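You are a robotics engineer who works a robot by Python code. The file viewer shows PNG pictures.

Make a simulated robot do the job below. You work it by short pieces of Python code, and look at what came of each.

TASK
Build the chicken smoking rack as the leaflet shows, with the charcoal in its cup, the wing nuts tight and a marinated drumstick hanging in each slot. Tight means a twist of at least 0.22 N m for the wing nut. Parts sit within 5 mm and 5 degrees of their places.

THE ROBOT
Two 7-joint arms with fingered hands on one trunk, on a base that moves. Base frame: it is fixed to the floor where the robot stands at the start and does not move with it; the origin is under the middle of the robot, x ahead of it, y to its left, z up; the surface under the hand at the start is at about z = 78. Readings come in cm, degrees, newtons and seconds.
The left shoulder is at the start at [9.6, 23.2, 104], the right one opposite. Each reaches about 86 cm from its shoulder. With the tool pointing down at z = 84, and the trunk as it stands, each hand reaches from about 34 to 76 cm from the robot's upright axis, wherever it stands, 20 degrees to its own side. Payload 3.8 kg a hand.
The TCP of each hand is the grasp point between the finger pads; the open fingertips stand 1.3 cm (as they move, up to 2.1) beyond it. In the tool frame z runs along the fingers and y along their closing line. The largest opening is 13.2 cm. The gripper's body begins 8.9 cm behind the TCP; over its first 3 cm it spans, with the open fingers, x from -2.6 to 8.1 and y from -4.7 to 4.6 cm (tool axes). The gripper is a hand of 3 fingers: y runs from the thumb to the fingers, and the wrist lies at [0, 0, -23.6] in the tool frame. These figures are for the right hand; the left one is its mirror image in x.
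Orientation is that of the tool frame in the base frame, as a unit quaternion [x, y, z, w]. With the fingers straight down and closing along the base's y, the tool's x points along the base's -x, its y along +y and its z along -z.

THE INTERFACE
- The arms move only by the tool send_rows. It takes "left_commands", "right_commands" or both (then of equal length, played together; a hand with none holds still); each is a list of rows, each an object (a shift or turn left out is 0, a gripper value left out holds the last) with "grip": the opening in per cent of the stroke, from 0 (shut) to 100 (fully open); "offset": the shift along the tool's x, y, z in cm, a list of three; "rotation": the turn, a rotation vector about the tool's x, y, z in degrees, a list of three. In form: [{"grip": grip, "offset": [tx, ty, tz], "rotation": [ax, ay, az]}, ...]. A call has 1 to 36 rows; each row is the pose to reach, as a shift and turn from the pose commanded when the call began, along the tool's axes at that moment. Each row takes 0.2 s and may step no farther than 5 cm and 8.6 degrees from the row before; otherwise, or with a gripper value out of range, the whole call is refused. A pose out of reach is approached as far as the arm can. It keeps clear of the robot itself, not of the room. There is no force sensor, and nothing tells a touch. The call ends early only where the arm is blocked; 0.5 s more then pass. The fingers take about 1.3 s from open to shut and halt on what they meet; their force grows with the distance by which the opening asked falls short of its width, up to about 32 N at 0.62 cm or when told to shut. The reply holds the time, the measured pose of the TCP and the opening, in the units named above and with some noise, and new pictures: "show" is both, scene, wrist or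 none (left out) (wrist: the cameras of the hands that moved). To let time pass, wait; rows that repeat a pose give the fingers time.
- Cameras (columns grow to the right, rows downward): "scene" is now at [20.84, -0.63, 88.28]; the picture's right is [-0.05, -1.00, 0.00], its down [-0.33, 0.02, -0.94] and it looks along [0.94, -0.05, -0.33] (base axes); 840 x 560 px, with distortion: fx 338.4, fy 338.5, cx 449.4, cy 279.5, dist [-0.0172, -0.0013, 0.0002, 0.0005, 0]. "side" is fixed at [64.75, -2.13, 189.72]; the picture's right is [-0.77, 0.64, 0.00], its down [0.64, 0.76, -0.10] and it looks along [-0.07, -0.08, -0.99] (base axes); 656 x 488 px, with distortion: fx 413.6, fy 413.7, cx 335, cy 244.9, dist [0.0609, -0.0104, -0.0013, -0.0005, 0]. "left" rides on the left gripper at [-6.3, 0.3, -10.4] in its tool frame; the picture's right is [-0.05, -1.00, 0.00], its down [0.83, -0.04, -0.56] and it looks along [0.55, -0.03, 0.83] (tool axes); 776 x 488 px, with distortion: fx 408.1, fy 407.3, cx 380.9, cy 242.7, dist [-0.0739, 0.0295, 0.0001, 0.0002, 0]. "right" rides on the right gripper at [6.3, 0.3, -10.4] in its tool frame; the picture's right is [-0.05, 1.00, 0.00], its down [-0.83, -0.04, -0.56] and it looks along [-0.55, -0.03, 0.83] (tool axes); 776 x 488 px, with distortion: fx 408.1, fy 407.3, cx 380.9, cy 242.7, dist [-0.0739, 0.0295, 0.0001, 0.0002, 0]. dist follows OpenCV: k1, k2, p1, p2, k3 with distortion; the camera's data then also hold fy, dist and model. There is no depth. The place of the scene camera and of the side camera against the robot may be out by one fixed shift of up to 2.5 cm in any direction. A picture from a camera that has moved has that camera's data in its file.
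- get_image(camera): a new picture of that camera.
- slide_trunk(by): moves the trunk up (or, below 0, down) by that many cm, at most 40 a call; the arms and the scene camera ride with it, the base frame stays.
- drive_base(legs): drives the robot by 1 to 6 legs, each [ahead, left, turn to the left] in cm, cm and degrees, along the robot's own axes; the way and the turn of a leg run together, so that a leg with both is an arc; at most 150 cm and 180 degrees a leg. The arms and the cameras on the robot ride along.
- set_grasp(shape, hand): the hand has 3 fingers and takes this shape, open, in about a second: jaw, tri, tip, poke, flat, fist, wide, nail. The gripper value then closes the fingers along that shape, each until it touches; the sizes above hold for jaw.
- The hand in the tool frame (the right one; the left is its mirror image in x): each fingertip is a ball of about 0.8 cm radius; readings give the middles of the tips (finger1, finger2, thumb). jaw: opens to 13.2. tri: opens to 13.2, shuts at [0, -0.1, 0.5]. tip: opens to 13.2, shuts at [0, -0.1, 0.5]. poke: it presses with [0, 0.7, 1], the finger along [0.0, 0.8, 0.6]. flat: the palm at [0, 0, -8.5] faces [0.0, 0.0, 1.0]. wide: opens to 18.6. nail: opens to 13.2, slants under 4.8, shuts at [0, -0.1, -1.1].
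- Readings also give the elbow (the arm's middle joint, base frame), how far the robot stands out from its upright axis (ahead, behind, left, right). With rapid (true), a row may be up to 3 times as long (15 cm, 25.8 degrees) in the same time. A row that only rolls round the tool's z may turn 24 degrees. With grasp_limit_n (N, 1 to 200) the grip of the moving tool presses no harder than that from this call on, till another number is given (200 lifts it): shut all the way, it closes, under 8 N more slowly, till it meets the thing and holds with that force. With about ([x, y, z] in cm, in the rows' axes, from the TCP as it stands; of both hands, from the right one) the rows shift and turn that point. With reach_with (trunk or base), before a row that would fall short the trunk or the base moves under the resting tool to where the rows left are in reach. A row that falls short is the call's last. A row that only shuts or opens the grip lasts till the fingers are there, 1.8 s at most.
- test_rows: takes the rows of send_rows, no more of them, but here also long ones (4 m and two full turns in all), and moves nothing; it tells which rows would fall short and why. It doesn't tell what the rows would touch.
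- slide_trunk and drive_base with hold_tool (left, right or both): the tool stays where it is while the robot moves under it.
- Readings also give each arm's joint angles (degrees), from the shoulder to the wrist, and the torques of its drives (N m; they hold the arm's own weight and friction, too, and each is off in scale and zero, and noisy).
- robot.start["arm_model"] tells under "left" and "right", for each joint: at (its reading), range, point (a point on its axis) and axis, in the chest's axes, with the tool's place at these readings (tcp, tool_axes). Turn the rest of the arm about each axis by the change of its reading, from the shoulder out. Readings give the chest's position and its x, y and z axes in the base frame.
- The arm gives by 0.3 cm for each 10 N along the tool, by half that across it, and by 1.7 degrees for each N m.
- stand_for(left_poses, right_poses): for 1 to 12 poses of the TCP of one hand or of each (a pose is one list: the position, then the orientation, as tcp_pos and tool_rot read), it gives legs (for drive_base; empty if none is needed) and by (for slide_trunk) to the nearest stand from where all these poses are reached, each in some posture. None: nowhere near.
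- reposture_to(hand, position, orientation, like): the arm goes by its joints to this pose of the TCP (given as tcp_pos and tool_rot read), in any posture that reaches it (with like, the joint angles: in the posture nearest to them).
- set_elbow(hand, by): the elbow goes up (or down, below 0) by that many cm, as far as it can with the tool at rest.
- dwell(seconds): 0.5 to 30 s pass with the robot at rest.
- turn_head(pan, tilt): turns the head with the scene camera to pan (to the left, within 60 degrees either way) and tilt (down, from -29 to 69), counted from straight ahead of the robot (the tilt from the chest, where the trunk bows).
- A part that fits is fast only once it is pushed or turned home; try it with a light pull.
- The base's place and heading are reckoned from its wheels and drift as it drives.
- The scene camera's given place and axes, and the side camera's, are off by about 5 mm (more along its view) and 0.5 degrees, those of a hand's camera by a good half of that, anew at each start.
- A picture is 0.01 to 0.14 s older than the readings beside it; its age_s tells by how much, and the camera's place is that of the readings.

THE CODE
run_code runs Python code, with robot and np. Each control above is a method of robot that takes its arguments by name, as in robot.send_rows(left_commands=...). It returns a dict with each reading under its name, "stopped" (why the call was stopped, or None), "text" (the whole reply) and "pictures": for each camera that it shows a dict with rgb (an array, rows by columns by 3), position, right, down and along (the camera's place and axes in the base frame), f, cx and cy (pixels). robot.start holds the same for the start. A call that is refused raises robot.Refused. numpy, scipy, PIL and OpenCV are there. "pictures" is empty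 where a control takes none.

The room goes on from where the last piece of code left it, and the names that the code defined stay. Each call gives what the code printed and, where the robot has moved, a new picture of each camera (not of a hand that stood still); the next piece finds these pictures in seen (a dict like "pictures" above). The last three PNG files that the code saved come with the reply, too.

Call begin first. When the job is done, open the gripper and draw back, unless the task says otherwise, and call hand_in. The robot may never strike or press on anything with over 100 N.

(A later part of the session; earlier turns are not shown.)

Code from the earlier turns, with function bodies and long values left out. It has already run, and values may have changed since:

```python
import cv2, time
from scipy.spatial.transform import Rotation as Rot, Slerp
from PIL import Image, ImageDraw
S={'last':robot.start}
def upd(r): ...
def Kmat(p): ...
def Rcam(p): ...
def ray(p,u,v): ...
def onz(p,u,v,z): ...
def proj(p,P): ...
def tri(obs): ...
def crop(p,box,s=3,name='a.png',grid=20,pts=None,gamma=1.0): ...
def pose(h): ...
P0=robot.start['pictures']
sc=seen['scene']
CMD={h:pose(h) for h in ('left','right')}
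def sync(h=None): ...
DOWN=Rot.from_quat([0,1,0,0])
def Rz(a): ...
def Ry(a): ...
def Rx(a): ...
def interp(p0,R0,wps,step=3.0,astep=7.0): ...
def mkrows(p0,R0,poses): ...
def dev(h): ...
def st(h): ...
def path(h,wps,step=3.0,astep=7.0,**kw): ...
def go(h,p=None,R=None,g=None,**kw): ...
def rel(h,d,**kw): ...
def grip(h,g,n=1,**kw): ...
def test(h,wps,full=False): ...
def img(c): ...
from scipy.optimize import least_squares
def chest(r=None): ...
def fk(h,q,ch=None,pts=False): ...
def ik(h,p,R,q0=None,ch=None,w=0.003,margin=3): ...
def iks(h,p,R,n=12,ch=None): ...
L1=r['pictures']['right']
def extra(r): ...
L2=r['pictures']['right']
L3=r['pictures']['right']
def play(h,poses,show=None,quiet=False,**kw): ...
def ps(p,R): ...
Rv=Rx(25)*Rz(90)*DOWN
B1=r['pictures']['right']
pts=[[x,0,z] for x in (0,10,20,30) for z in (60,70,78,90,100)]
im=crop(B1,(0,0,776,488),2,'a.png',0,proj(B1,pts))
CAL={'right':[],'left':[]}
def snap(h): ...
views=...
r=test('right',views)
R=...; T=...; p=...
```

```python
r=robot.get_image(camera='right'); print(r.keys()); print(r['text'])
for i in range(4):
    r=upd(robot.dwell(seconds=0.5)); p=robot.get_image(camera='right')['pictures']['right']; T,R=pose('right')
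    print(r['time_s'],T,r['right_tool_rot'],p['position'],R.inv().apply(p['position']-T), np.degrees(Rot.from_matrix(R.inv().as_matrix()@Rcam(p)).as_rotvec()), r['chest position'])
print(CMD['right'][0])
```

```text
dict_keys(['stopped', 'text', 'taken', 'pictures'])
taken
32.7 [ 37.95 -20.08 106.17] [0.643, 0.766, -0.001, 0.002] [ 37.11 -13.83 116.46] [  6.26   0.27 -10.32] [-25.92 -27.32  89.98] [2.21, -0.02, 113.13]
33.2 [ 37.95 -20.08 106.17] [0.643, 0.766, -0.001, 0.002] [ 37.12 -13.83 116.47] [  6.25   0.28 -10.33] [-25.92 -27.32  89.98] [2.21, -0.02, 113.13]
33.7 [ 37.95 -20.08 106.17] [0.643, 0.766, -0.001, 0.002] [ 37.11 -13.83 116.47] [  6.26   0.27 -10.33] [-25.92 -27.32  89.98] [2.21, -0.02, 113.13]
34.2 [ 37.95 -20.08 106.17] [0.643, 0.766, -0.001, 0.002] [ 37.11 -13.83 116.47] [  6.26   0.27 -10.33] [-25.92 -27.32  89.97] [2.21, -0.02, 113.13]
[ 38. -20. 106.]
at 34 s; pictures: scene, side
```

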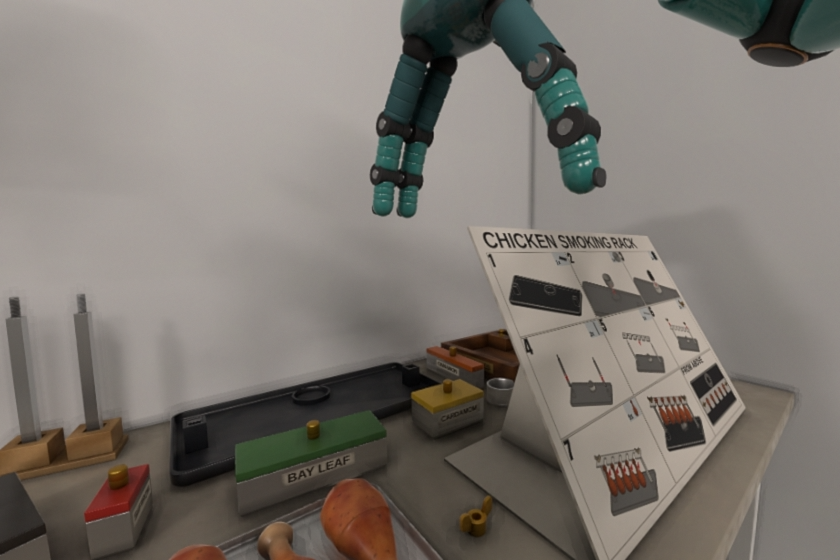

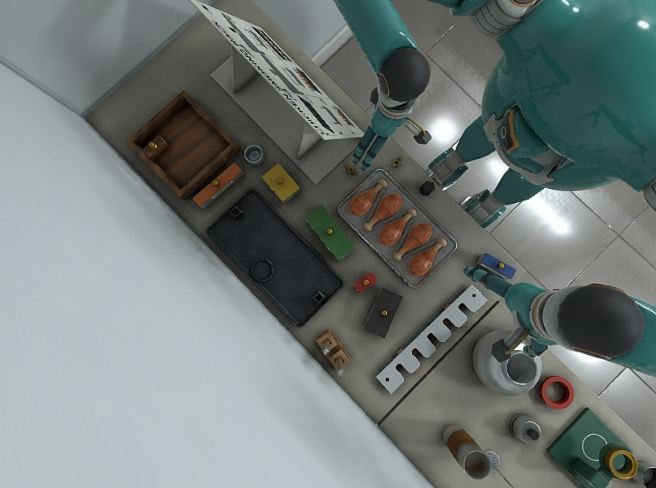

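```python
views_cmd=[(np.array([22,-36,100.]),Rv)]+[(np.array(v[0],float),v[1]) for v in views]
pics=CAL['right']+[L1,L2,L3,P0['right']]
# finger mask (right cam, open jaw)
fm=np.ones((488,776),np.uint8)
cv2.fillPoly(fm,[np.array([(45,488),(45,300),(80,215),(125,188),(190,195),(195,330),(235,488)])],0)
cv2.fillPoly(fm,[np.array([(512,488),(560,330),(555,215),(575,140),(640,140),(690,190),(730,270),(715,488)])],0)
O=np.array([32.3,-28.8,79.1]); ey=np.array([2.85,-40.7,0.]); ey/=np.linalg.norm(ey); ez=np.array([46.4,-27.3,105.])-O; ez-=ey*(ez@ey); ez/=np.linalg.norm(ez); nn=np.cross(ey,ez)
sc_=20
def rect(p,O,ey,ez,W=43,H=30,s=sc_,mask=None):
    a,b=np.meshgrid(np.arange(int(W*s))/s,np.arange(int(H*s))/s)
    P=O+a[...,None]*ey+b[...,None]*ez
    uv=projf(p,P.reshape(-1,3)).reshape(a.shape+(2,)).astype(np.float32)
    im=cv2.remap(p['rgb'],uv[...,0],uv[...,1],cv2.INTER_CUBIC)
    m=cv2.remap(mask if mask is not None else np.ones(p['rgb'].shape[:2],np.uint8),uv[...,0],uv[...,1],cv2.INTER_NEAREST)
    return im,m
def projf(p,P,pos=None,Rm=None):
    Q=(np.atleast_2d(P)-(np.array(p['position']) if pos is None else pos))@(Rcam(p) if Rm is None else Rm)
    z=np.where(Q[:,2]>0.1,Q[:,2],np.nan); x=Q[:,0]/z;y=Q[:,1]/z; r2=x*x+y*y; k1,k2,p1,p2,k3=p['dist']
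    c=1+k1*r2+k2*r2*r2
    u=p['f']*(x*c+2*p1*x*y+p2*(r2+2*x*x))+p['cx']; v=p['fy']*(y*c+p1*(r2+2*y*y)+2*p2*x*y)+p['cy']
    return np.nan_to_num(np.c_[u,v],nan=-1e4)
RI=[rect(p,O,ey,ez,mask=fm) for p in pics]
Image.fromarray(np.vstack([np.hstack([cv2.resize((a*m[...,None])[::-1],None,fx=.5,fy=.5) for a,m in RI[i:i+3]]) for i in range(0,12,3)])).save('a.png')
```

```text
at 34 s; pictures: a.png
```

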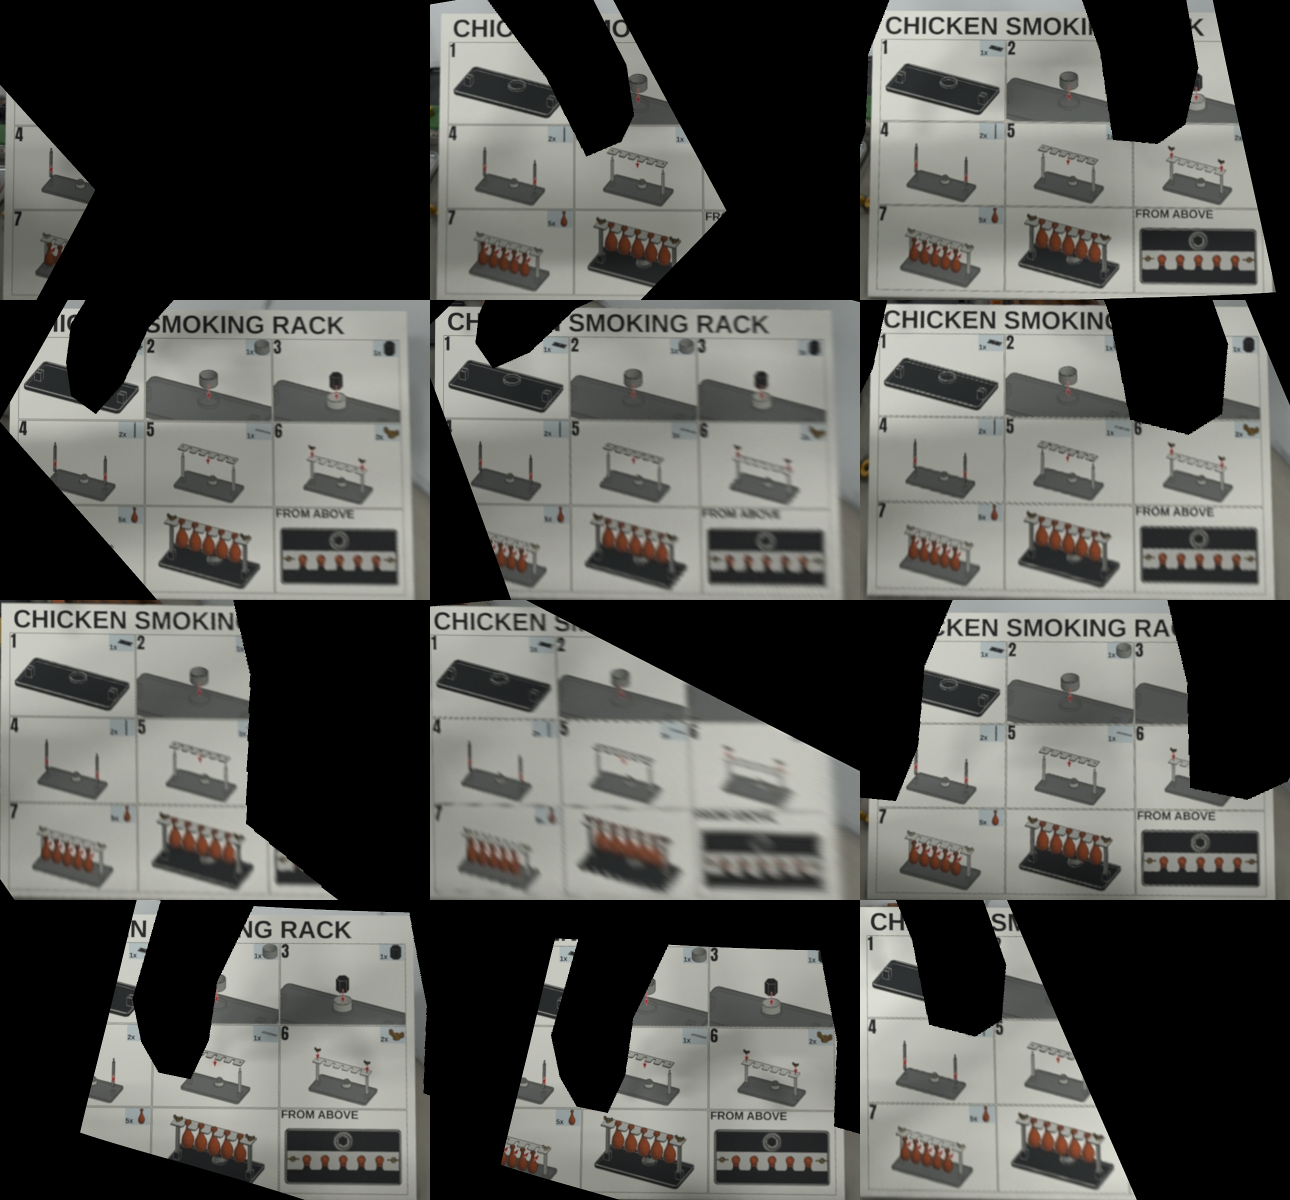

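```python
def g8(a): return cv2.GaussianBlur(cv2.cvtColor(a,cv2.COLOR_RGB2GRAY).astype(np.float32),(0,0),1.2)
def matches(RI,pics,refs,O,ey,ez,hw=22,sr=40,s=sc_):
    G=[g8(a) for a,m in RI]; tracks=[]
    used=np.zeros(G[0].shape,np.uint8)
    for ri in refs:
        m=cv2.erode(RI[ri][1],np.ones((2*hw+5,2*hw+5),np.uint8),borderValue=0); m[:,:30]=0; m[:,790:]=0; m[:25]=0; m[560:]=0
        m[used>0]=0
        F=cv2.goodFeaturesToTrack(G[ri],150,0.02,22,mask=m,blockSize=15)
        if F is None: continue
        for x,y in F[:,0].astype(int):
            cv2.circle(used,(int(x),int(y)),20,1,-1)
            T=G[ri][y-hw:y+hw+1,x-hw:x+hw+1]; tr={ri:(x,y)}
            for j in range(len(G)):
                if j==ri: continue
                x0,y0=max(0,x-hw-sr),max(0,y-hw-sr); W=G[j][y0:y+hw+sr+1,x0:x+hw+sr+1]
                res=cv2.matchTemplate(W,T,cv2.TM_CCOEFF_NORMED); _,mx,_,(a,b)=cv2.minMaxLoc(res)
                if mx<0.88 or a==0 or b==0 or a==res.shape[1]-1 or b==res.shape[0]-1: continue
                X,Y=x0+a+hw,y0+b+hw
                if RI[j][1][Y-hw:Y+hw+1,X-hw:X+hw+1].min()==0: continue
                dx=0.5*(res[b,a-1]-res[b,a+1])/(res[b,a-1]-2*mx+res[b,a+1]); dy=0.5*(res[b-1,a]-res[b+1,a])/(res[b-1,a]-2*mx+res[b+1,a])
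                tr[j]=(X+dx,Y+dy)
            if len(tr)>=3: tracks.append(tr)
    obs=[];X0=[]
    for k,tr in enumerate(tracks):
        X0.append(np.mean(list(tr.values()),0)/s)
        for j,(x,y) in tr.items():
            obs.append((k,j,*projf(pics[j],O+x/s*ey+y/s*ez)[0]))
    return np.array(obs),np.array(X0)
obs,X0=matches(RI,pics,[2,3,9,1,5],O,ey,ez)
print(len(X0),len(obs),np.bincount(obs[:,1].astype(int)))
from scipy.sparse import lil_matrix
def ba(pics,obs,X0,sig_t=0.1,sig_r=0.15,grp=None):
    n=len(pics); K=obs[:,0].astype(int); J=obs[:,1].astype(int); grp=grp if grp is not None else [0]*n; ng=max(grp)+1
    o=6*ng
    def unpack(x): return x[:o].reshape(ng,6),x[o:o+3],x[o+3:o+3+6*n].reshape(n,6),x[o+3+6*n:].reshape(-1,2)
    def f(x):
        he,pl,dv,X=unpack(x)
        P=O+X[:,:1]*ey+X[:,1:]*ez+(pl[0]+pl[1]*X[:,:1]+pl[2]*X[:,1:])*nn
        res=np.zeros((len(obs),2))
        for j,p in enumerate(pics):
            m=J==j
            if not m.any(): continue
            R0=Rcam(p); h_=he[grp[j]]
            pos=p['position']+R0@h_[:3]+dv[j,:3]; Rm=Rot.from_rotvec(np.radians(dv[j,3:])).as_matrix()@R0@Rot.from_rotvec(np.radians(h_[3:])).as_matrix()
            res[m]=projf(p,P[K[m]],pos,Rm)-obs[m,2:]
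        return np.r_[res.ravel()/0.4,(dv/np.array([sig_t]*3+[sig_r]*3)).ravel(),(he/np.array([.5]*3+[.6]*3)).ravel()]
    x0=np.r_[np.zeros(o+3+6*n),X0.ravel()]
    s=least_squares(f,x0,loss='soft_l1',f_scale=2.0,max_nfev=30)
    res=s.fun[:2*len(obs)].reshape(-1,2)*0.4
    return unpack(s.x),res
(he,pl,dv,X),res=ba(pics,obs,X0)
print('he',he,'pl',pl); print(dv); print(np.median(np.linalg.norm(res,axis=1)))
```

```text
225 1542 [  8  98 182 158 186 192 141 117 163 120 102  75]
he [[ 0.19  0.04 -0.41 -0.28  0.18 -0.31]] pl [-0.2   0.   -0.02]
[[ 0.17 -0.06  0.08  0.03 -0.23 -0.08]
 [ 0.22  0.01  0.14  0.13 -0.    0.  ]
 [-0.03  0.12  0.06 -0.01  0.03  0.02]
 [ 0.01  0.14 -0.1   0.01  0.12 -0.07]
 [-0.05  0.05 -0.07  0.02  0.1  -0.04]
 [-0.11  0.08 -0.1   0.07  0.01  0.01]
 [-0.09 -0.22 -0.1  -0.08  0.02  0.05]
 [-0.01 -0.35 -0.03  0.06  0.08  0.05]
 [ 0.08  0.03 -0.07  0.17 -0.12  0.03]
 [ 0.01  0.33  0.08  0.06  0.02  0.02]
 [-0.12  0.35  0.21 -0.01 -0.07  0.  ]
 [-0.04 -0.39 -0.06  0.17 -0.01  0.03]]
0.1292691655047251
at 34 s; pictures: none, as the robot has not moved
```

```python
def ba(pics,obs,X0,sig_t=0.1,sig_r=0.15,grp=None,it=8):
    n=len(pics); K=obs[:,0].astype(int); J=obs[:,1].astype(int); grp=grp if grp is not None else [0]*n; ng=max(grp)+1
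    o=6*ng
    def unpack(x): return x[:o].reshape(ng,6),x[o:o+3],x[o+3:o+3+6*n].reshape(n,6),x[o+3+6*n:].reshape(-1,2)
    def f(x):
        he,pl,dv,X=unpack(x)
        P=O+X[:,:1]*ey+X[:,1:]*ez+(pl[0]+pl[1]*X[:,:1]/30+pl[2]*X[:,1:]/30)*nn
        res=np.zeros((len(obs),2))
        for j,p in enumerate(pics):
            m=J==j
            if not m.any(): continue
            R0=Rcam(p); h_=he[grp[j]]
            pos=p['position']+R0@h_[:3]+dv[j,:3]; Rm=Rot.from_rotvec(np.radians(dv[j,3:])).as_matrix()@R0@Rot.from_rotvec(np.radians(h_[3:])).as_matrix()
            res[m]=projf(p,P[K[m]],pos,Rm)-obs[m,2:]
        return np.r_[res.ravel()/0.3,(dv/np.array([sig_t]*3+[sig_r]*3)).ravel(),(he/np.array([.5]*3+[.6]*3)).ravel()]
    x=np.r_[np.zeros(o+3+6*n),X0.ravel()]; m0=o+3+6*n; N=len(obs)
    for i in range(it):
        r0=f(x); Jm=np.zeros((len(r0),len(x)))
        for a in range(m0):
            d=x.copy(); d[a]+=1e-4; Jm[:,a]=(f(d)-r0)/1e-4
        for c in range(2):
            d=x.copy(); d[m0+c::2]+=1e-4; df=(f(d)-r0)/1e-4
            Jm[np.arange(2*N),m0+2*np.repeat(K,2)+c]=df[:2*N]
        e=np.linalg.norm(r0[:2*N].reshape(-1,2),axis=1); w=np.ones(len(r0))
        if i>1: w[:2*N]=np.repeat(1/np.sqrt(1+(e/2)**2),2)
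        dx=np.linalg.lstsq(Jm*w[:,None],-r0*w,rcond=None)[0]; x+=dx
    C=np.linalg.inv((Jm*w[:,None]).T@(Jm*w[:,None])); print('step',np.abs(dx).max(),'sd he',np.sqrt(np.diag(C))[:o])
    return unpack(x),f(x)[:2*N].reshape(-1,2)*0.3
(he,pl,dv,X),res=ba(pics,obs,X0)
print('he',he,'pl',pl); print(dv); print(np.median(np.linalg.norm(res,axis=1)))
for j in range(8):
    p=pics[j]; pos=p['position']+Rcam(p)@he[0,:3]+dv[j,:3]; T,R=p['tcp']; Tc,Rc=views_cmd[j]
    print(j,R.inv().apply(pos-T),Rc.inv().apply(pos-Tc),Rc.inv().apply(p['position']-Tc))
```

```text
step 0.10429208458710333 sd he [0.06 0.16 0.16 0.07 0.12 0.11]
he [[ 0.11 -0.01 -0.67 -0.33  0.28 -0.39]] pl [-0.47  0.02 -0.68]
[[ 0.02  0.   -0.02  0.02 -0.01 -0.03]
 [ 0.05  0.02  0.16 -0.01  0.03 -0.  ]
 [-0.08  0.08  0.07 -0.06  0.01  0.02]
 [ 0.03  0.02 -0.09  0.01  0.06 -0.07]
 [-0.03  0.02 -0.01  0.05  0.04 -0.02]
 [-0.05  0.08  0.03  0.   -0.01  0.01]
 [-0.   -0.03  0.03 -0.13 -0.    0.04]
 [ 0.05 -0.03 -0.03  0.05 -0.    0.04]
 [-0.02 -0.12 -0.1   0.13 -0.13  0.03]
 [ 0.07 -0.01 -0.02  0.03  0.01 -0.  ]
 [-0.08 -0.    0.06 -0.01 -0.03  0.02]
 [ 0.04 -0.03 -0.08  0.05  0.01  0.01]]
0.09642119255496842
0 [  6.84   0.53 -11.04] [  6.74   0.55 -11.03] [  6.35   0.43 -10.51]
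1 [  6.8    0.54 -10.83] [  6.78   0.61 -11.06] [  6.49   0.49 -10.37]
2 [  6.71   0.48 -10.98] [  6.66   0.5  -11.09] [  6.24   0.27 -10.45]
3 [  6.65   0.61 -11.01] [  6.56   0.46 -11.16] [  6.19   0.3  -10.71]
4 [  6.67   0.55 -11.  ] [  6.61   0.49 -10.97] [  6.2    0.37 -10.42]
5 [  6.63   0.48 -10.95] [  6.74   0.28 -10.88] [  6.32   0.07 -10.3 ]
6 [  6.6    0.43 -11.1 ] [  6.73   0.43 -11.13] [  6.38   0.33 -10.55]
7 [  6.56   0.43 -10.85] [  6.58   0.37 -10.99] [  6.24   0.2  -10.47]
at 34 s; pictures: none, as the robot has not moved
```

```python
HE={'right':he[0].copy(),'left':np.zeros(6),'scene':np.zeros(6),'side':np.zeros(6)}
def fix(p,c):
    q=dict(p); R0=Rcam(p); h_=HE[c]
    q['raw']=(np.array(p['position']),R0)
    q['position']=np.array(p['position'])+R0@h_[:3]; Rm=R0@Rot.from_rotvec(np.radians(h_[3:])).as_matrix()
    q['right'],q['down'],q['along']=Rm.T
    return q
def ballpts(p,C,r=0.8,n=24):
    d=C-p['position']; d/=np.linalg.norm(d); a=np.cross(d,[0.3,0.5,0.8]); a/=np.linalg.norm(a); b=np.cross(d,a)
    t=np.linspace(0,2*np.pi,n,endpoint=False); return projf(p,C+r*(np.cos(t)[:,None]*a+np.sin(t)[:,None]*b))
p=CAL['right'][7]; T,R=p['tcp']; tips=T+R.apply(np.array(S['last']['right_fingertips']))
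crop(p,(80,120,700,300),2.4,'a.png',20,np.vstack([ballpts(p,t) for t in tips]))
q=fix(p,'right'); crop(p,(80,120,700,300),2.4,'b.png',20,np.vstack([ballpts(q,t) for t in tips]))
```

```text
at 34 s; pictures: a.png, b.png
```

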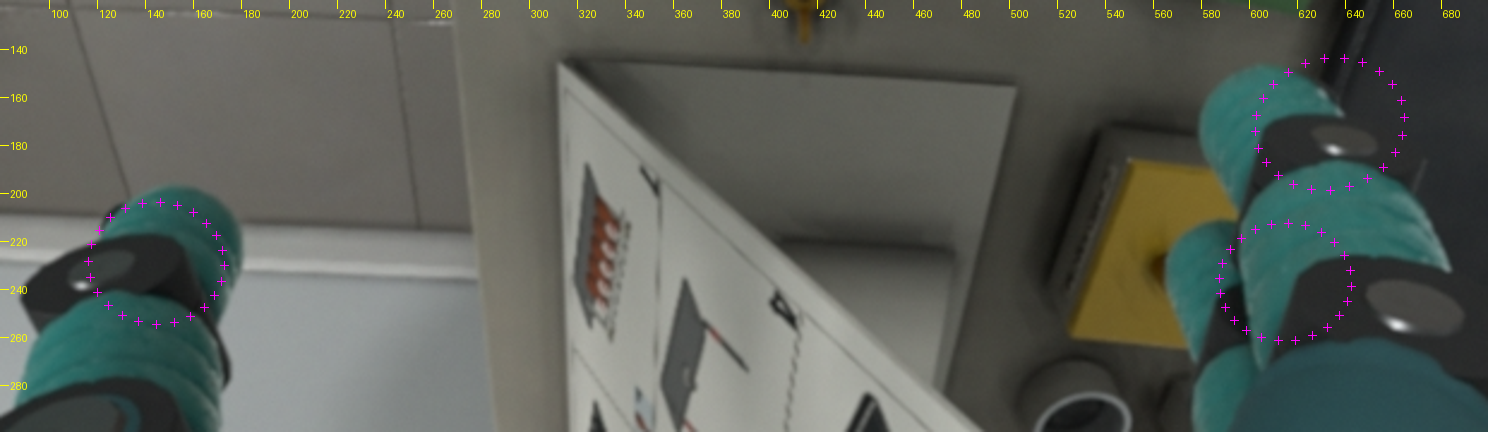

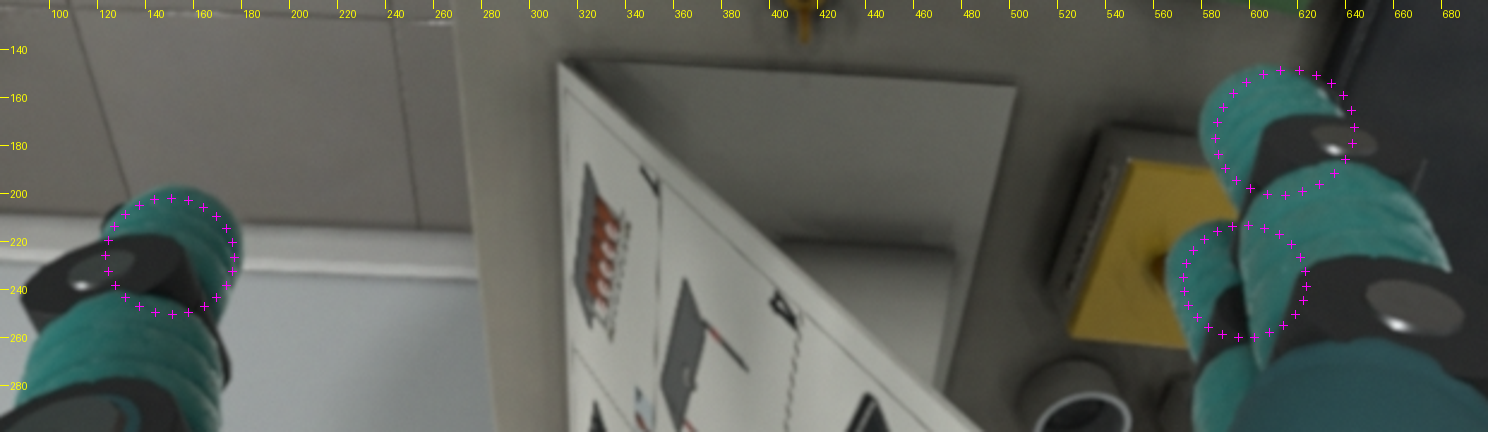

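```python
LEAF=(O+X[:,:1]*ey+X[:,1:]*ez+(pl[0]+pl[1]*X[:,:1]/30+pl[2]*X[:,1:]/30)*nn)
O2=O+pl[0]*nn; ey2=ey+pl[1]/30*nn; ez2=ez+pl[2]/30*nn
Rn=Rot.from_rotvec(np.radians([-25.92,-27.22,89.97])).as_matrix()
MOUNT={'right':(np.array([6.68,0.49,-11.0]),Rn@Rot.from_rotvec(np.radians(HE['right'][3:])).as_matrix())}
print(np.array([6.3,.3,-10.4])+Rn@HE['right'][:3])
lv=[([44,0,115],Rz(60)*DOWN),([36,-14,110],Rz(120)*DOWN),([32,-18,104],Rz(130)*Ry(25)*DOWN),([34,-22,108],Rz(100)*Ry(10)*DOWN)]
test('left',lv)
test('right',[([30,-45,112],Rz(-30)*Ry(-15)*DOWN)])
```

```text
[  6.67   0.43 -10.95]
left hand would fall short: row 2, 4 (row 2: the arm would meet the other arm; short by 1.6 cm and 6.0 degrees; the last pose is in reach with the trunk moved by -20.0 cm; with reach_with the robot looks for a place from which the rows are in reach)
left fingertips at the last pose, as now bent (base frame): [[26.4, -22.2, 107.3], [26.8, -24.5, 107.7], [41.3, -20.7, 107.6]]
every row is in reach
right fingertips at the last pose, as now bent (base frame): [[32.8, -38.1, 111.3], [34.8, -39.3, 111.9], [26.3, -51.6, 111.7]]
at 34 s; pictures: scene, side
```

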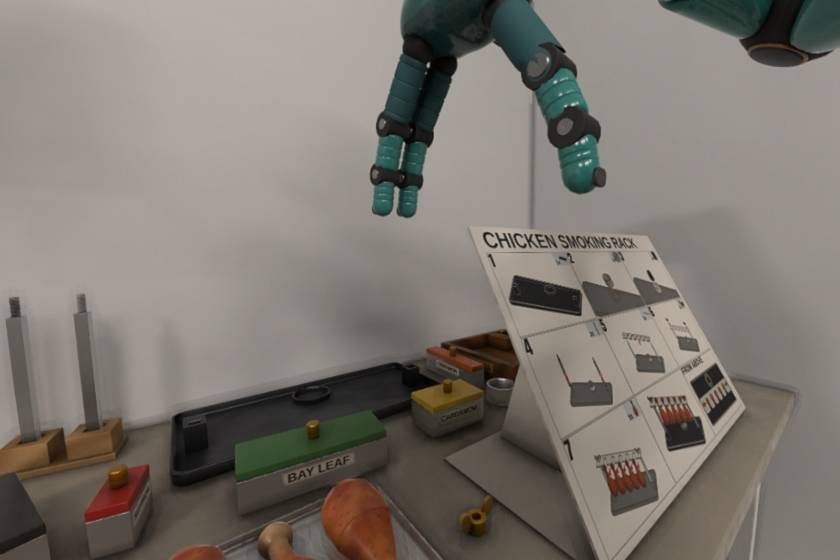

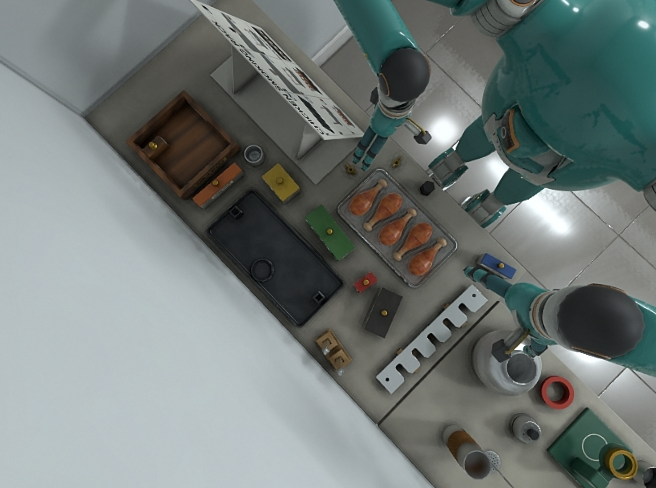

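```python
path('right',[([36,-30,113],Rz(-50)*Ry(-8)*DOWN),([32,-52,113],Rz(-30)*Ry(-10)*DOWN)])
lv=[([44,0,115],Rz(60)*DOWN),([36,-12,110],Rz(120)*DOWN),([33,-17,104],Rz(130)*Ry(25)*DOWN),([34,-20,108],Rz(100)*Ry(15)*DOWN),([34,-20,104],Rz(150)*Ry(15)*DOWN)]
r=test('left',lv)
```

```text
[37.3] right p=[ 31.93 -52.18 113.12] dev=[-0.07 -0.18  0.12] drot=[0.06 0.   0.09] w=13.2 q=[102.6, 128.6, -59.6, 108.7, 111.1, -102.1, -50.0] stop=None 
every row is in reach
left fingertips at the last pose, as now bent (base frame): [[29.3, -25.9, 103.2], [31.3, -27.0, 103.8], [37.7, -13.5, 103.6]]
at 37 s; pictures: scene, right, side
```

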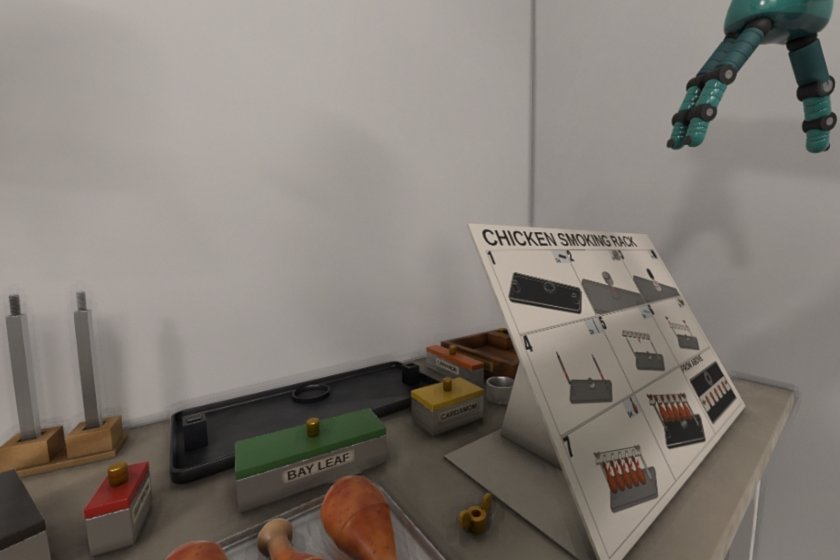

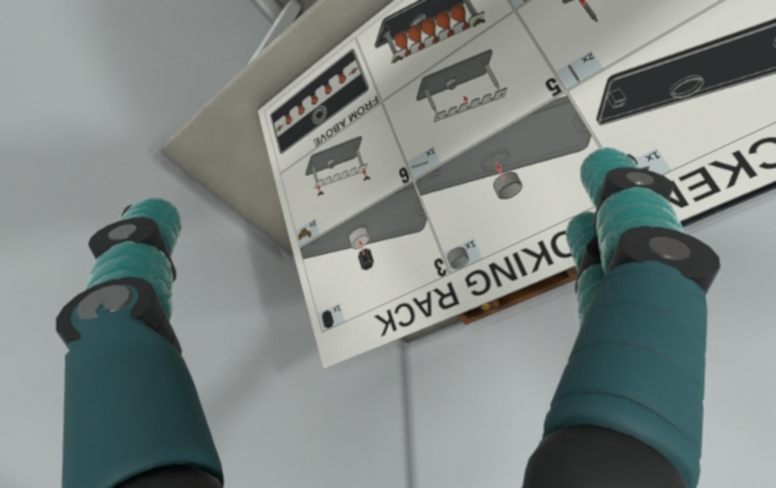

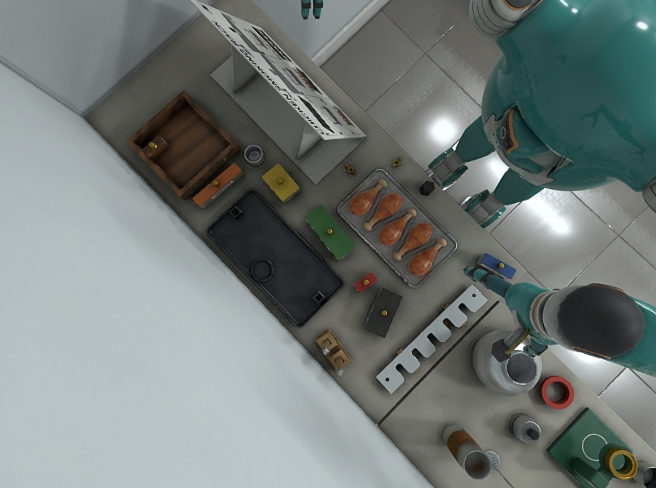

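```python
def snap(h,dw=0.5):
    if dw: upd(robot.dwell(seconds=dw))
    p=dict(robot.get_image(camera=h)['pictures'][h])
    if h in ('left','right'): p['tcp']=pose(h); p['cmd']=CMD[h]
    return p
SC=[snap('scene')]
CAL['right'].append(snap('right',0))
for v in lv:
    go('left',*v); p=snap('left'); CAL['left'].append(p)
    T,R=p['tcp']; print('   ',R.inv().apply(p['position']-T), np.degrees(Rot.from_matrix(R.inv().as_matrix()@Rcam(p)).as_rotvec()))
ims=[p['rgb'] for p in CAL['left'][1:]]
Image.fromarray(np.vstack([np.hstack(ims[i:i+2]) for i in range(0,4,2)])).save('a.png')
```

```text
[40.0] left p=[ 43.9   -0.08 115.1 ] dev=[-0.1  -0.08  0.1 ] drot=[ 0.33 -0.34  0.  ] w=13.21 q=[145.4, 43.6, -88.6, 84.3, -52.9, 94.4, 40.9] stop=None 
    [ -6.21   0.33 -10.54] [-25.87  27.18 -90.02]
[42.7] left p=[ 35.68 -11.9  110.08] dev=[-0.32  0.1   0.08] drot=[ 0.2  -0.11 -0.  ] w=13.21 q=[154.5, 26.8, -96.9, 86.3, -43.1, 78.7, 111.3] stop=None 
    [ -6.11   0.35 -10.38] [-25.93  27.32 -90.02]
[44.4] left p=[ 32.85 -16.92 104.  ] dev=[-0.15  0.08  0.  ] drot=[-0.2  -0.53  0.08] w=13.21 q=[157.5, 28.3, -98.3, 112.4, -73.6, 46.3, 154.9] stop=None 
    [ -6.06   0.47 -10.46] [-25.91  27.3  -90.01]
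[46.3] left p=[ 33.95 -20.05 108.06] dev=[-0.05 -0.05  0.06] drot=[ 0.07  0.08 -0.11] w=13.21 q=[146.2, 23.7, -85.2, 89.6, -57.5, 67.1, 104.0] stop=None 
    [ -6.2    0.46 -10.43] [-25.88  27.33 -89.96]
[48.8] left p=[ 33.88 -20.05 104.11] dev=[-0.12 -0.05  0.11] drot=[-0.28 -0.03  0.05] w=13.21 q=[157.9, 16.6, -98.3, 92.1, -56.8, 59.7, 158.5] stop=None 
    [ -6.16   0.56 -10.38] [-25.8   27.37 -90.04]
at 49 s; pictures: scene, left, side, a.png
```

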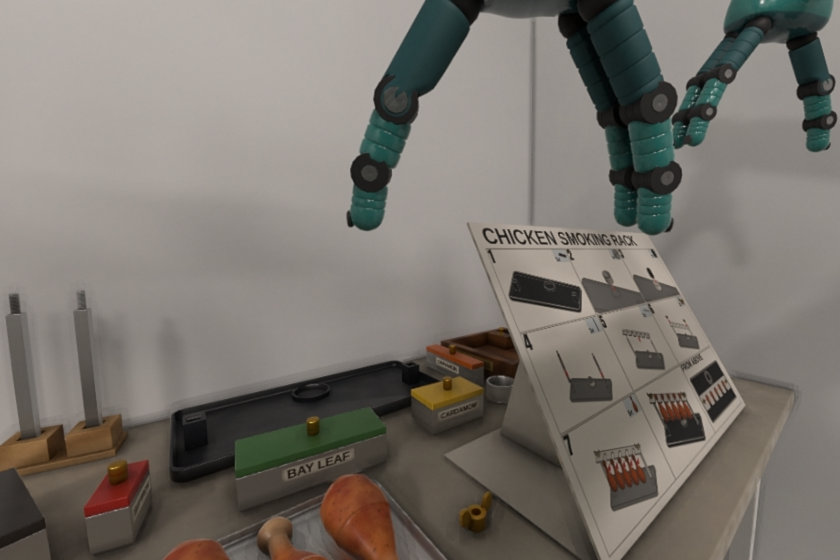

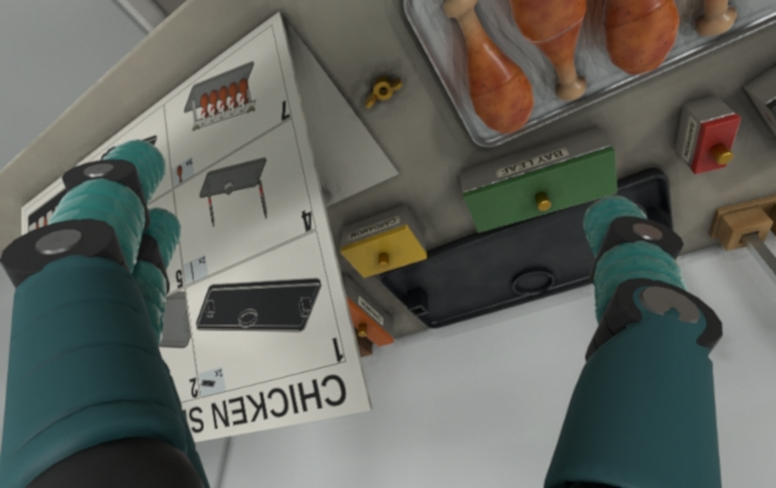

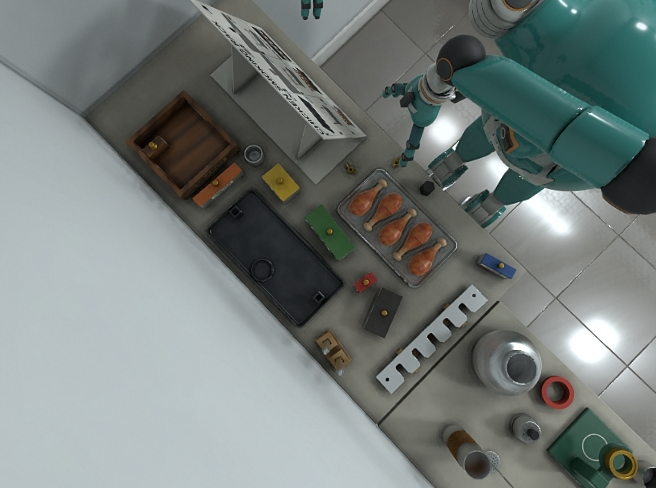

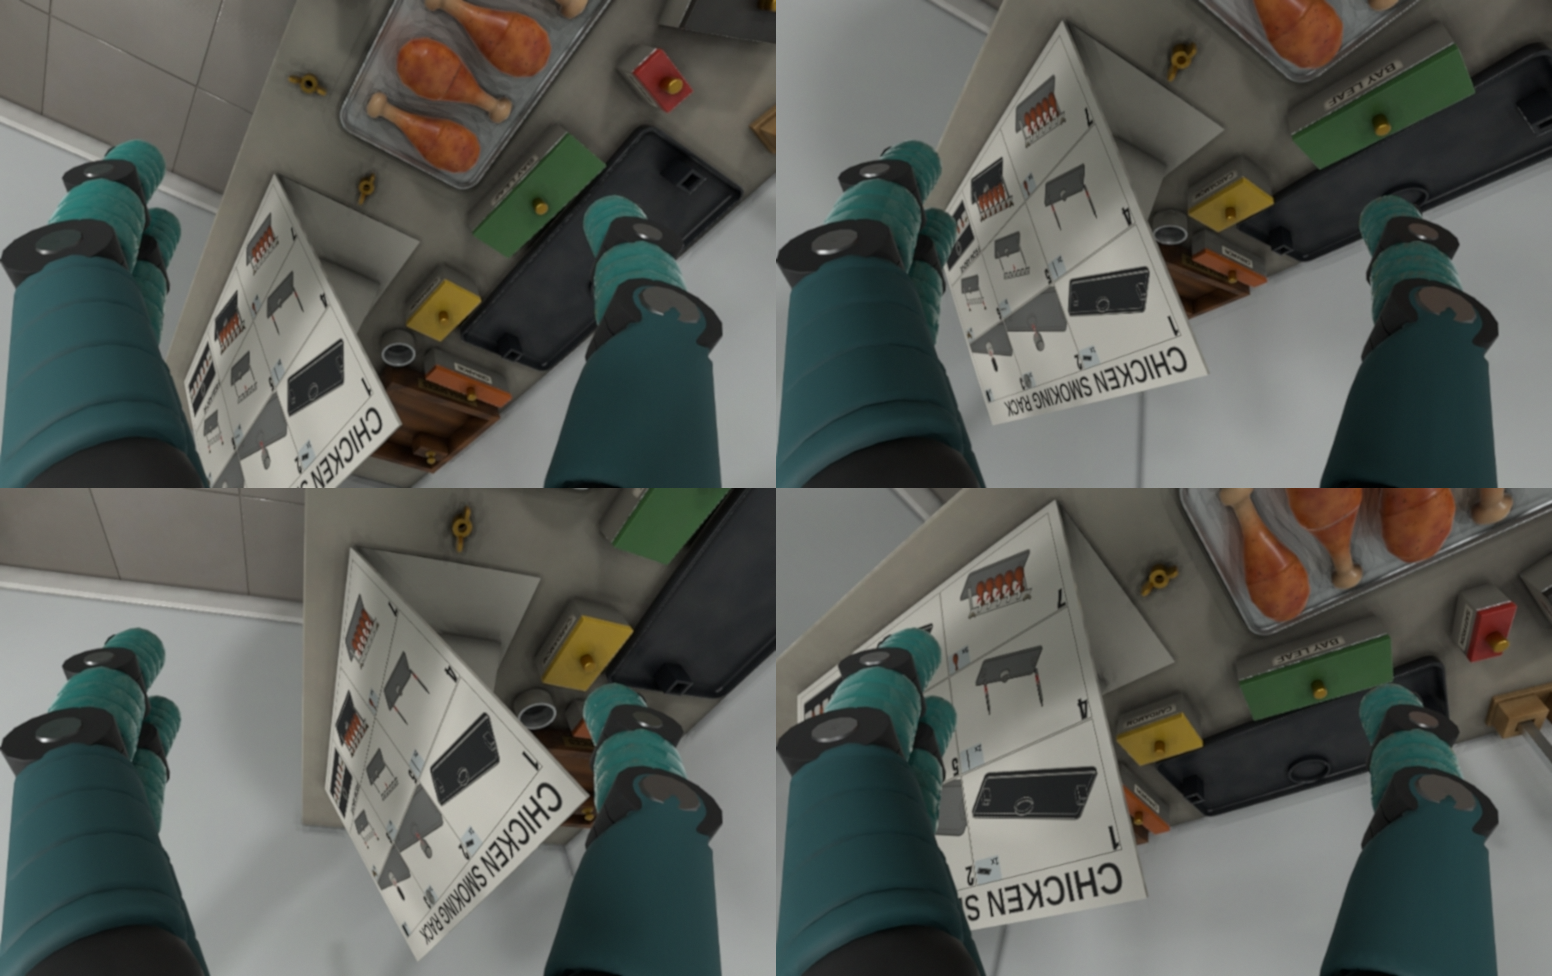

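```python
O=O2; ey=ey2/np.linalg.norm(ey2); ez=ez2-ey*(ez2@ey); ez/=np.linalg.norm(ez); nn=np.cross(ey,ez)
fml=np.ones((488,776),np.uint8)
cv2.fillPoly(fml,[np.array([(0,488),(0,240),(55,165),(120,130),(175,140),(192,220),(180,350),(220,488)])],0)
cv2.fillPoly(fml,[np.array([(535,488),(580,320),(572,195),(640,185),(695,240),(732,320),(730,488)])],0)
pics=CAL['right'][1:]+[L1,L2,L3,P0['right']]+CAL['left']+[SC[0],sc]
grp=[0]*(len(CAL['right'])+3)+[1]*5+[2,2]
pf=[fix(p,['right','left','scene'][g]) for p,g in zip(pics,grp)]
RI=[rect(p,O,ey,ez,mask=[fm,fml,None][g]) for p,g in zip(pf,grp)]
obs,X0=matches(RI,pf,[1,2,9,0,4],O,ey,ez,sr=60)
print(len(X0),len(obs),np.bincount(obs[:,1].astype(int)))
(he,pl,dv,X),res=ba(pics,obs,X0,sig_t=0.07,sig_r=0.08,grp=grp,it=12)
print('he',he,'pl',pl); print(dv); print(np.median(np.linalg.norm(res,axis=1)))
HE['right'],HE['left'],HE['scene']=he
Rnl=Rot.from_rotvec(np.radians([-25.92,27.22,-89.97])).as_matrix()
MOUNT['right']=(np.array([6.3,.32,-10.43])+Rn@HE['right'][:3],Rn@Rot.from_rotvec(np.radians(HE['right'][3:])).as_matrix())
MOUNT['left']=(np.array([-6.27,.32,-10.43])+Rnl@HE['left'][:3],Rnl@Rot.from_rotvec(np.radians(HE['left'][3:])).as_matrix())
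print(MOUNT)
def toolcam(p,h):
    q=dict(p); q['position']=MOUNT[h][0]; q['right'],q['down'],q['along']=MOUNT[h][1].T; return q
for h,n in (('right','a.png'),('left','b.png')):
    q=toolcam(CAL[h][-1],h); crop(q,(80,120,700,300),2.4,n,20,np.vstack([ballpts(q,np.array(t)) for t in S['last'][h+'_fingertips']]))
```

```text
187 2262 [ 80 154 135 159 160 116 123 122 137 104  88  66  29 127 147 161  60 164 130]
step 0.0004819903553307564 sd he [0.04 0.09 0.1  0.04 0.06 0.07 0.06 0.1  0.1  0.05 0.07 0.07 0.08 0.14 0.08 0.07 0.1  0.07]
he [[ 0.14  0.11 -0.8  -0.34  0.2  -0.34]
 [ 0.02  0.18 -0.25  0.16  0.11 -0.04]
 [ 0.07  0.91  0.81  0.12  0.14  0.33]] pl [ 0.08  0.06 -0.  ]
[[ 0.03  0.02  0.14  0.01 -0.02  0.  ]
 [-0.07  0.07  0.08 -0.07  0.01  0.02]
 [ 0.02 -0.01 -0.08  0.01  0.06 -0.06]
 [-0.03 -0.    0.    0.05  0.04 -0.02]
 [-0.08  0.07  0.05  0.01  0.    0.  ]
 [-0.01 -0.03  0.03 -0.13 -0.02  0.02]
 [ 0.07 -0.01 -0.04  0.01 -0.02  0.02]
 [ 0.04  0.04 -0.08  0.09  0.06  0.01]
 [-0.   -0.11 -0.09  0.1  -0.13  0.01]
 [ 0.07 -0.03  0.    0.01  0.01 -0.  ]
 [-0.07 -0.02  0.08 -0.04 -0.02  0.02]
 [ 0.02 -0.05 -0.07  0.06 -0.01 -0.01]
 [-0.04  0.03  0.02 -0.04  0.02 -0.  ]
 [-0.04 -0.03 -0.01  0.03 -0.03  0.03]
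 [ 0.   -0.    0.03  0.05  0.07 -0.03]
 [ 0.02  0.03 -0.03 -0.03 -0.01 -0.05]
 [ 0.05  0.06  0.   -0.02 -0.01  0.03]
 [-0.01 -0.01 -0.01 -0.01 -0.   -0.01]
 [ 0.02 -0.   -0.01  0.01 -0.    0.01]]
0.098566989320219
{'right': (array([  6.65,   0.47, -11.16]), array([[-0.04, -0.83, -0.56],
       [ 1.  , -0.04, -0.02],
       [-0.  , -0.56,  0.83]])), 'left': (array([ -6.26,   0.3 , -10.74]), array([[-0.05,  0.83,  0.55],
       [-1.  , -0.04, -0.03],
       [-0.  , -0.55,  0.83]]))}
at 49 s; pictures: a.png, b.png
```

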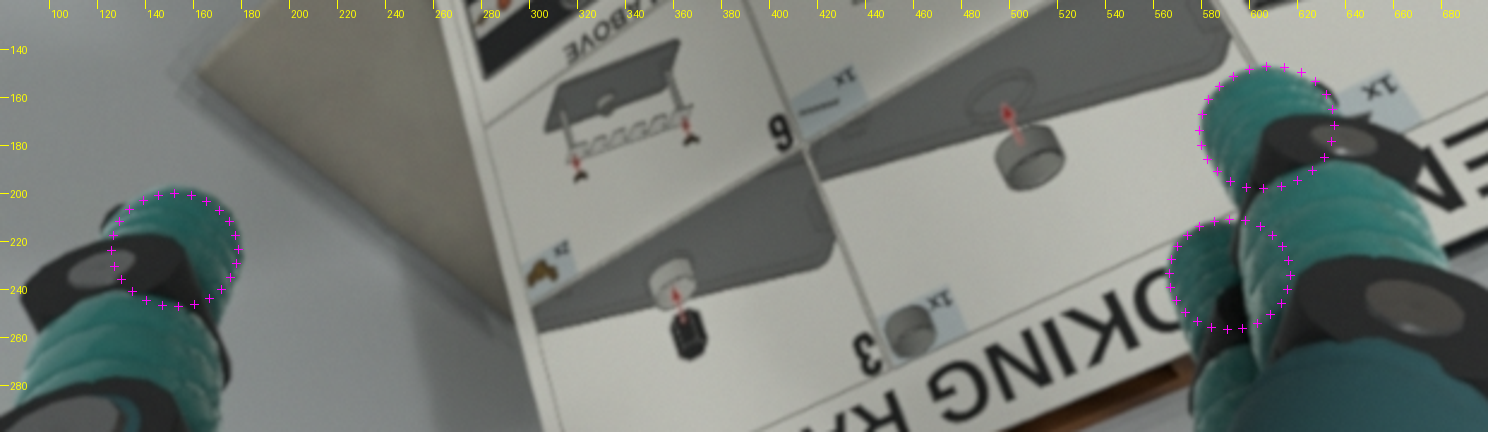

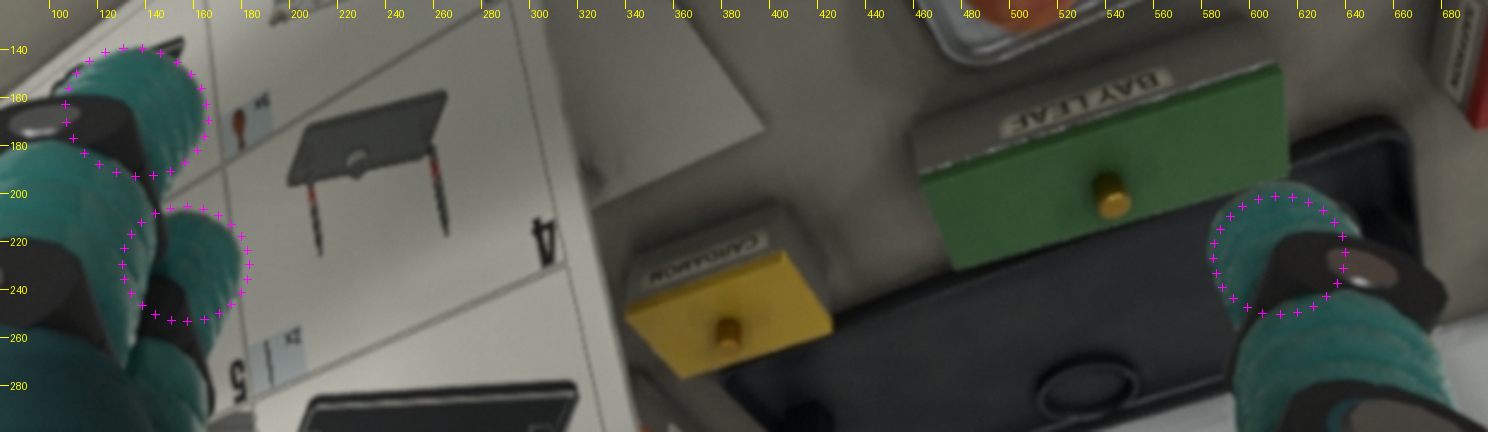

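```python
def look(h,dw=0.5,usecmd=True):
    p=snap(h,dw); q=fix(p,h)
    if h in MOUNT:
        mp,mR=MOUNT[h]; Ps=[q['position']]; Rs=[Rot.from_matrix(Rcam(q))]; w=[1.5]
        T,R=p['tcp']; Ps.append(T+R.apply(mp)); Rs.append(R*Rot.from_matrix(mR)); w.append(1)
        pos=np.average(Ps,0,w); Rm=Rot.concatenate(Rs).mean(weights=[3,1]).as_matrix()
        q['position']=pos; q['right'],q['down'],q['along']=Rm.T
        Rt=Rot.from_matrix(Rm@mR.T); q['tool']=(pos-Rt.apply(mp),Rt); q['tips']=np.array(S['last'][h+'_fingertips'])
    return q
path('left',[([40,-8,110],Rz(140)*Ry(10)*DOWN),([45,12,112],Rz(140)*Ry(10)*DOWN)])
V1=look('left')
r=upd(robot.drive_base(legs=[[11,0,0]])); sync(); print(r['text'])
r=upd(robot.turn_head(pan=0,tilt=20))
```

```text
[52.1] left p=[ 45.06  11.94 112.07] dev=[ 0.06 -0.06  0.07] drot=[-0.4  -0.35  0.07] w=13.21 q=[149.5, 69.1, -101.0, 107.3, -56.9, 78.6, 113.5] stop=None 
time_s: 57.1
left_tcp_pos: [53.29, 11.83, 111.95]
left_tool_rot: [0.936, -0.34, 0.085, 0.031]
left_grip_width: 13.21
left_shape: jaw
left_fingertips: [[-1.16, 7.4, 0.56], [1.13, 7.37, 0.63], [0.03, -7.52, 0.33]]
left_joint angles: [149.5, 69.0, -101.0, 107.3, -56.9, 78.6, 113.7]
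left_joint torques: [8.96, 0.49, 3.74, -3.79, -0.07, -0.12, 0.03]
left_elbow: [34.42, 39.93, 134.16]
right_tcp_pos: [40.0, -52.11, 113.09]
right_tool_rot: [0.259, 0.962, -0.023, 0.084]
right_grip_width: 13.2
right_shape: jaw
right_fingertips: [[1.13, 7.36, 0.5], [-1.2, 7.45, 0.55], [-0.02, -7.51, 0.37]]
right_joint angles: [102.8, 128.7, -59.1, 108.6, 111.1, -102.6, -49.8]
right_joint torques: [2.68, 2.2, 5.27, -1.6, -0.08, 0.14, -0.01]
right_elbow: [9.07, -53.45, 124.75]
trunk travel left (down, up): [-42.4, 5.8]
robot x, y, heading: [8.22, 0.12, -0.1]
stands out: [51.4, 28.0, 47.3, 60.2]
chest position: [10.65, -0.02, 112.7]
chest axes: [[0.9385, -0.0018, -0.3454], [0.0019, 1.0, 0.0], [0.3453, -0.0007, 0.9385]]
head pan, tilt: [-34.4, 5.0]
stopped in leg 1: the robot was blocked (the scanner: something stands in the base's way); the commanded pose is now the measured one
at 58 s; pictures: scene, right, left, side
```

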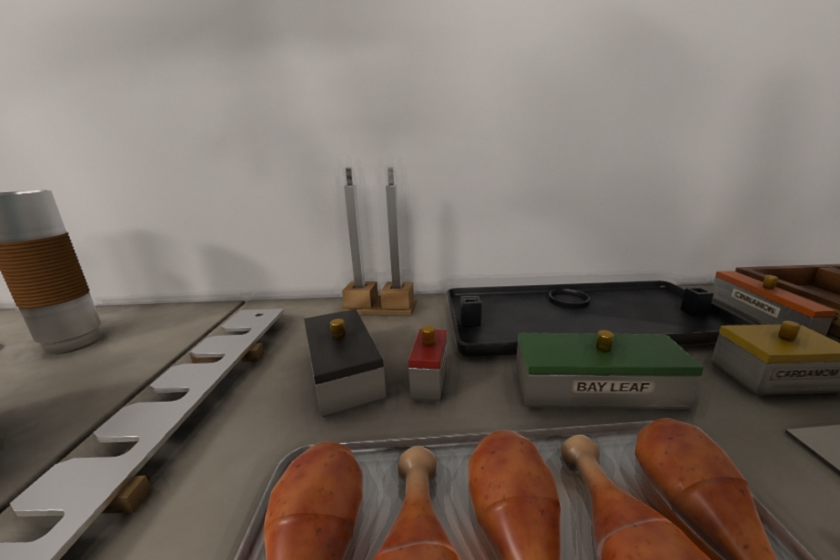

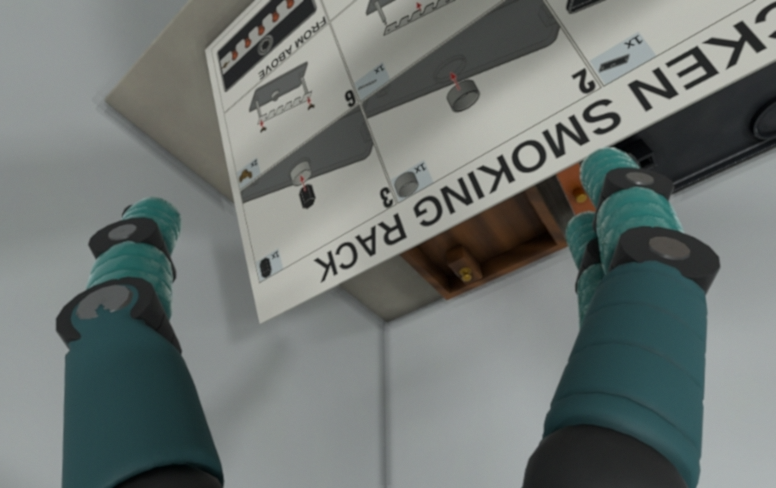

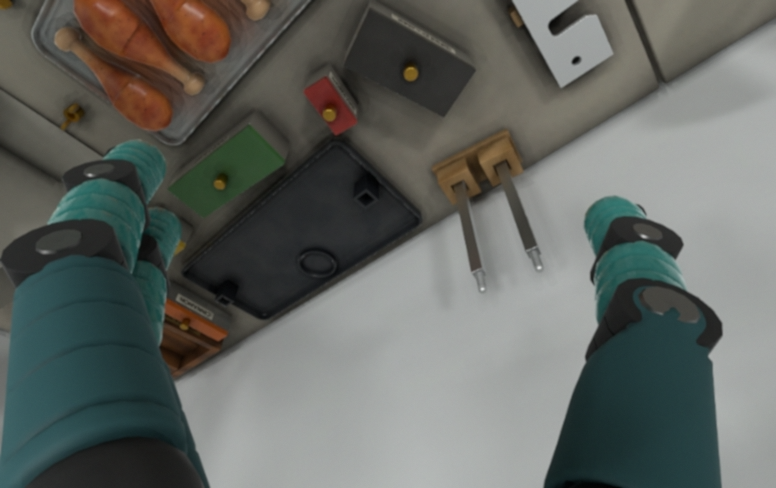

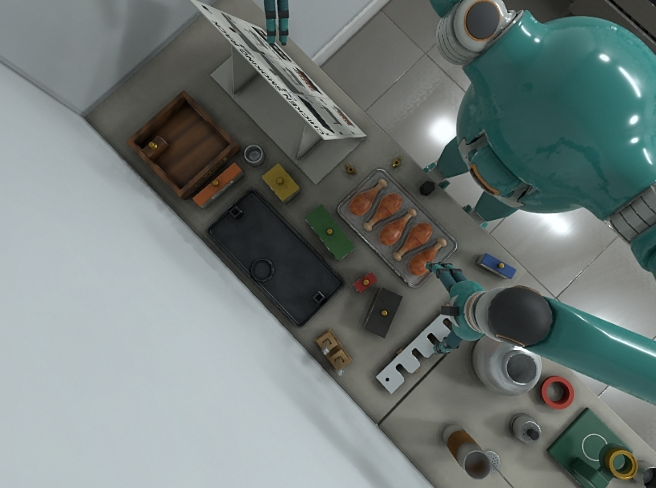

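```python
V2=look('left'); SC2=look('scene',0)
lv=[([62,10,104],Rz(170)*Ry(10)*DOWN),([63,8,95],Rz(170)*Ry(30)*DOWN),([60,22,100],Rz(130)*Ry(20)*DOWN)]
r=test('left',lv)
```

```text
every row is in reach
left fingertips at the last pose, as now bent (base frame): [[53.7, 18.0, 99.2], [55.2, 16.2, 100.0], [65.8, 26.7, 99.7]]
at 59 s; pictures: scene, side
```

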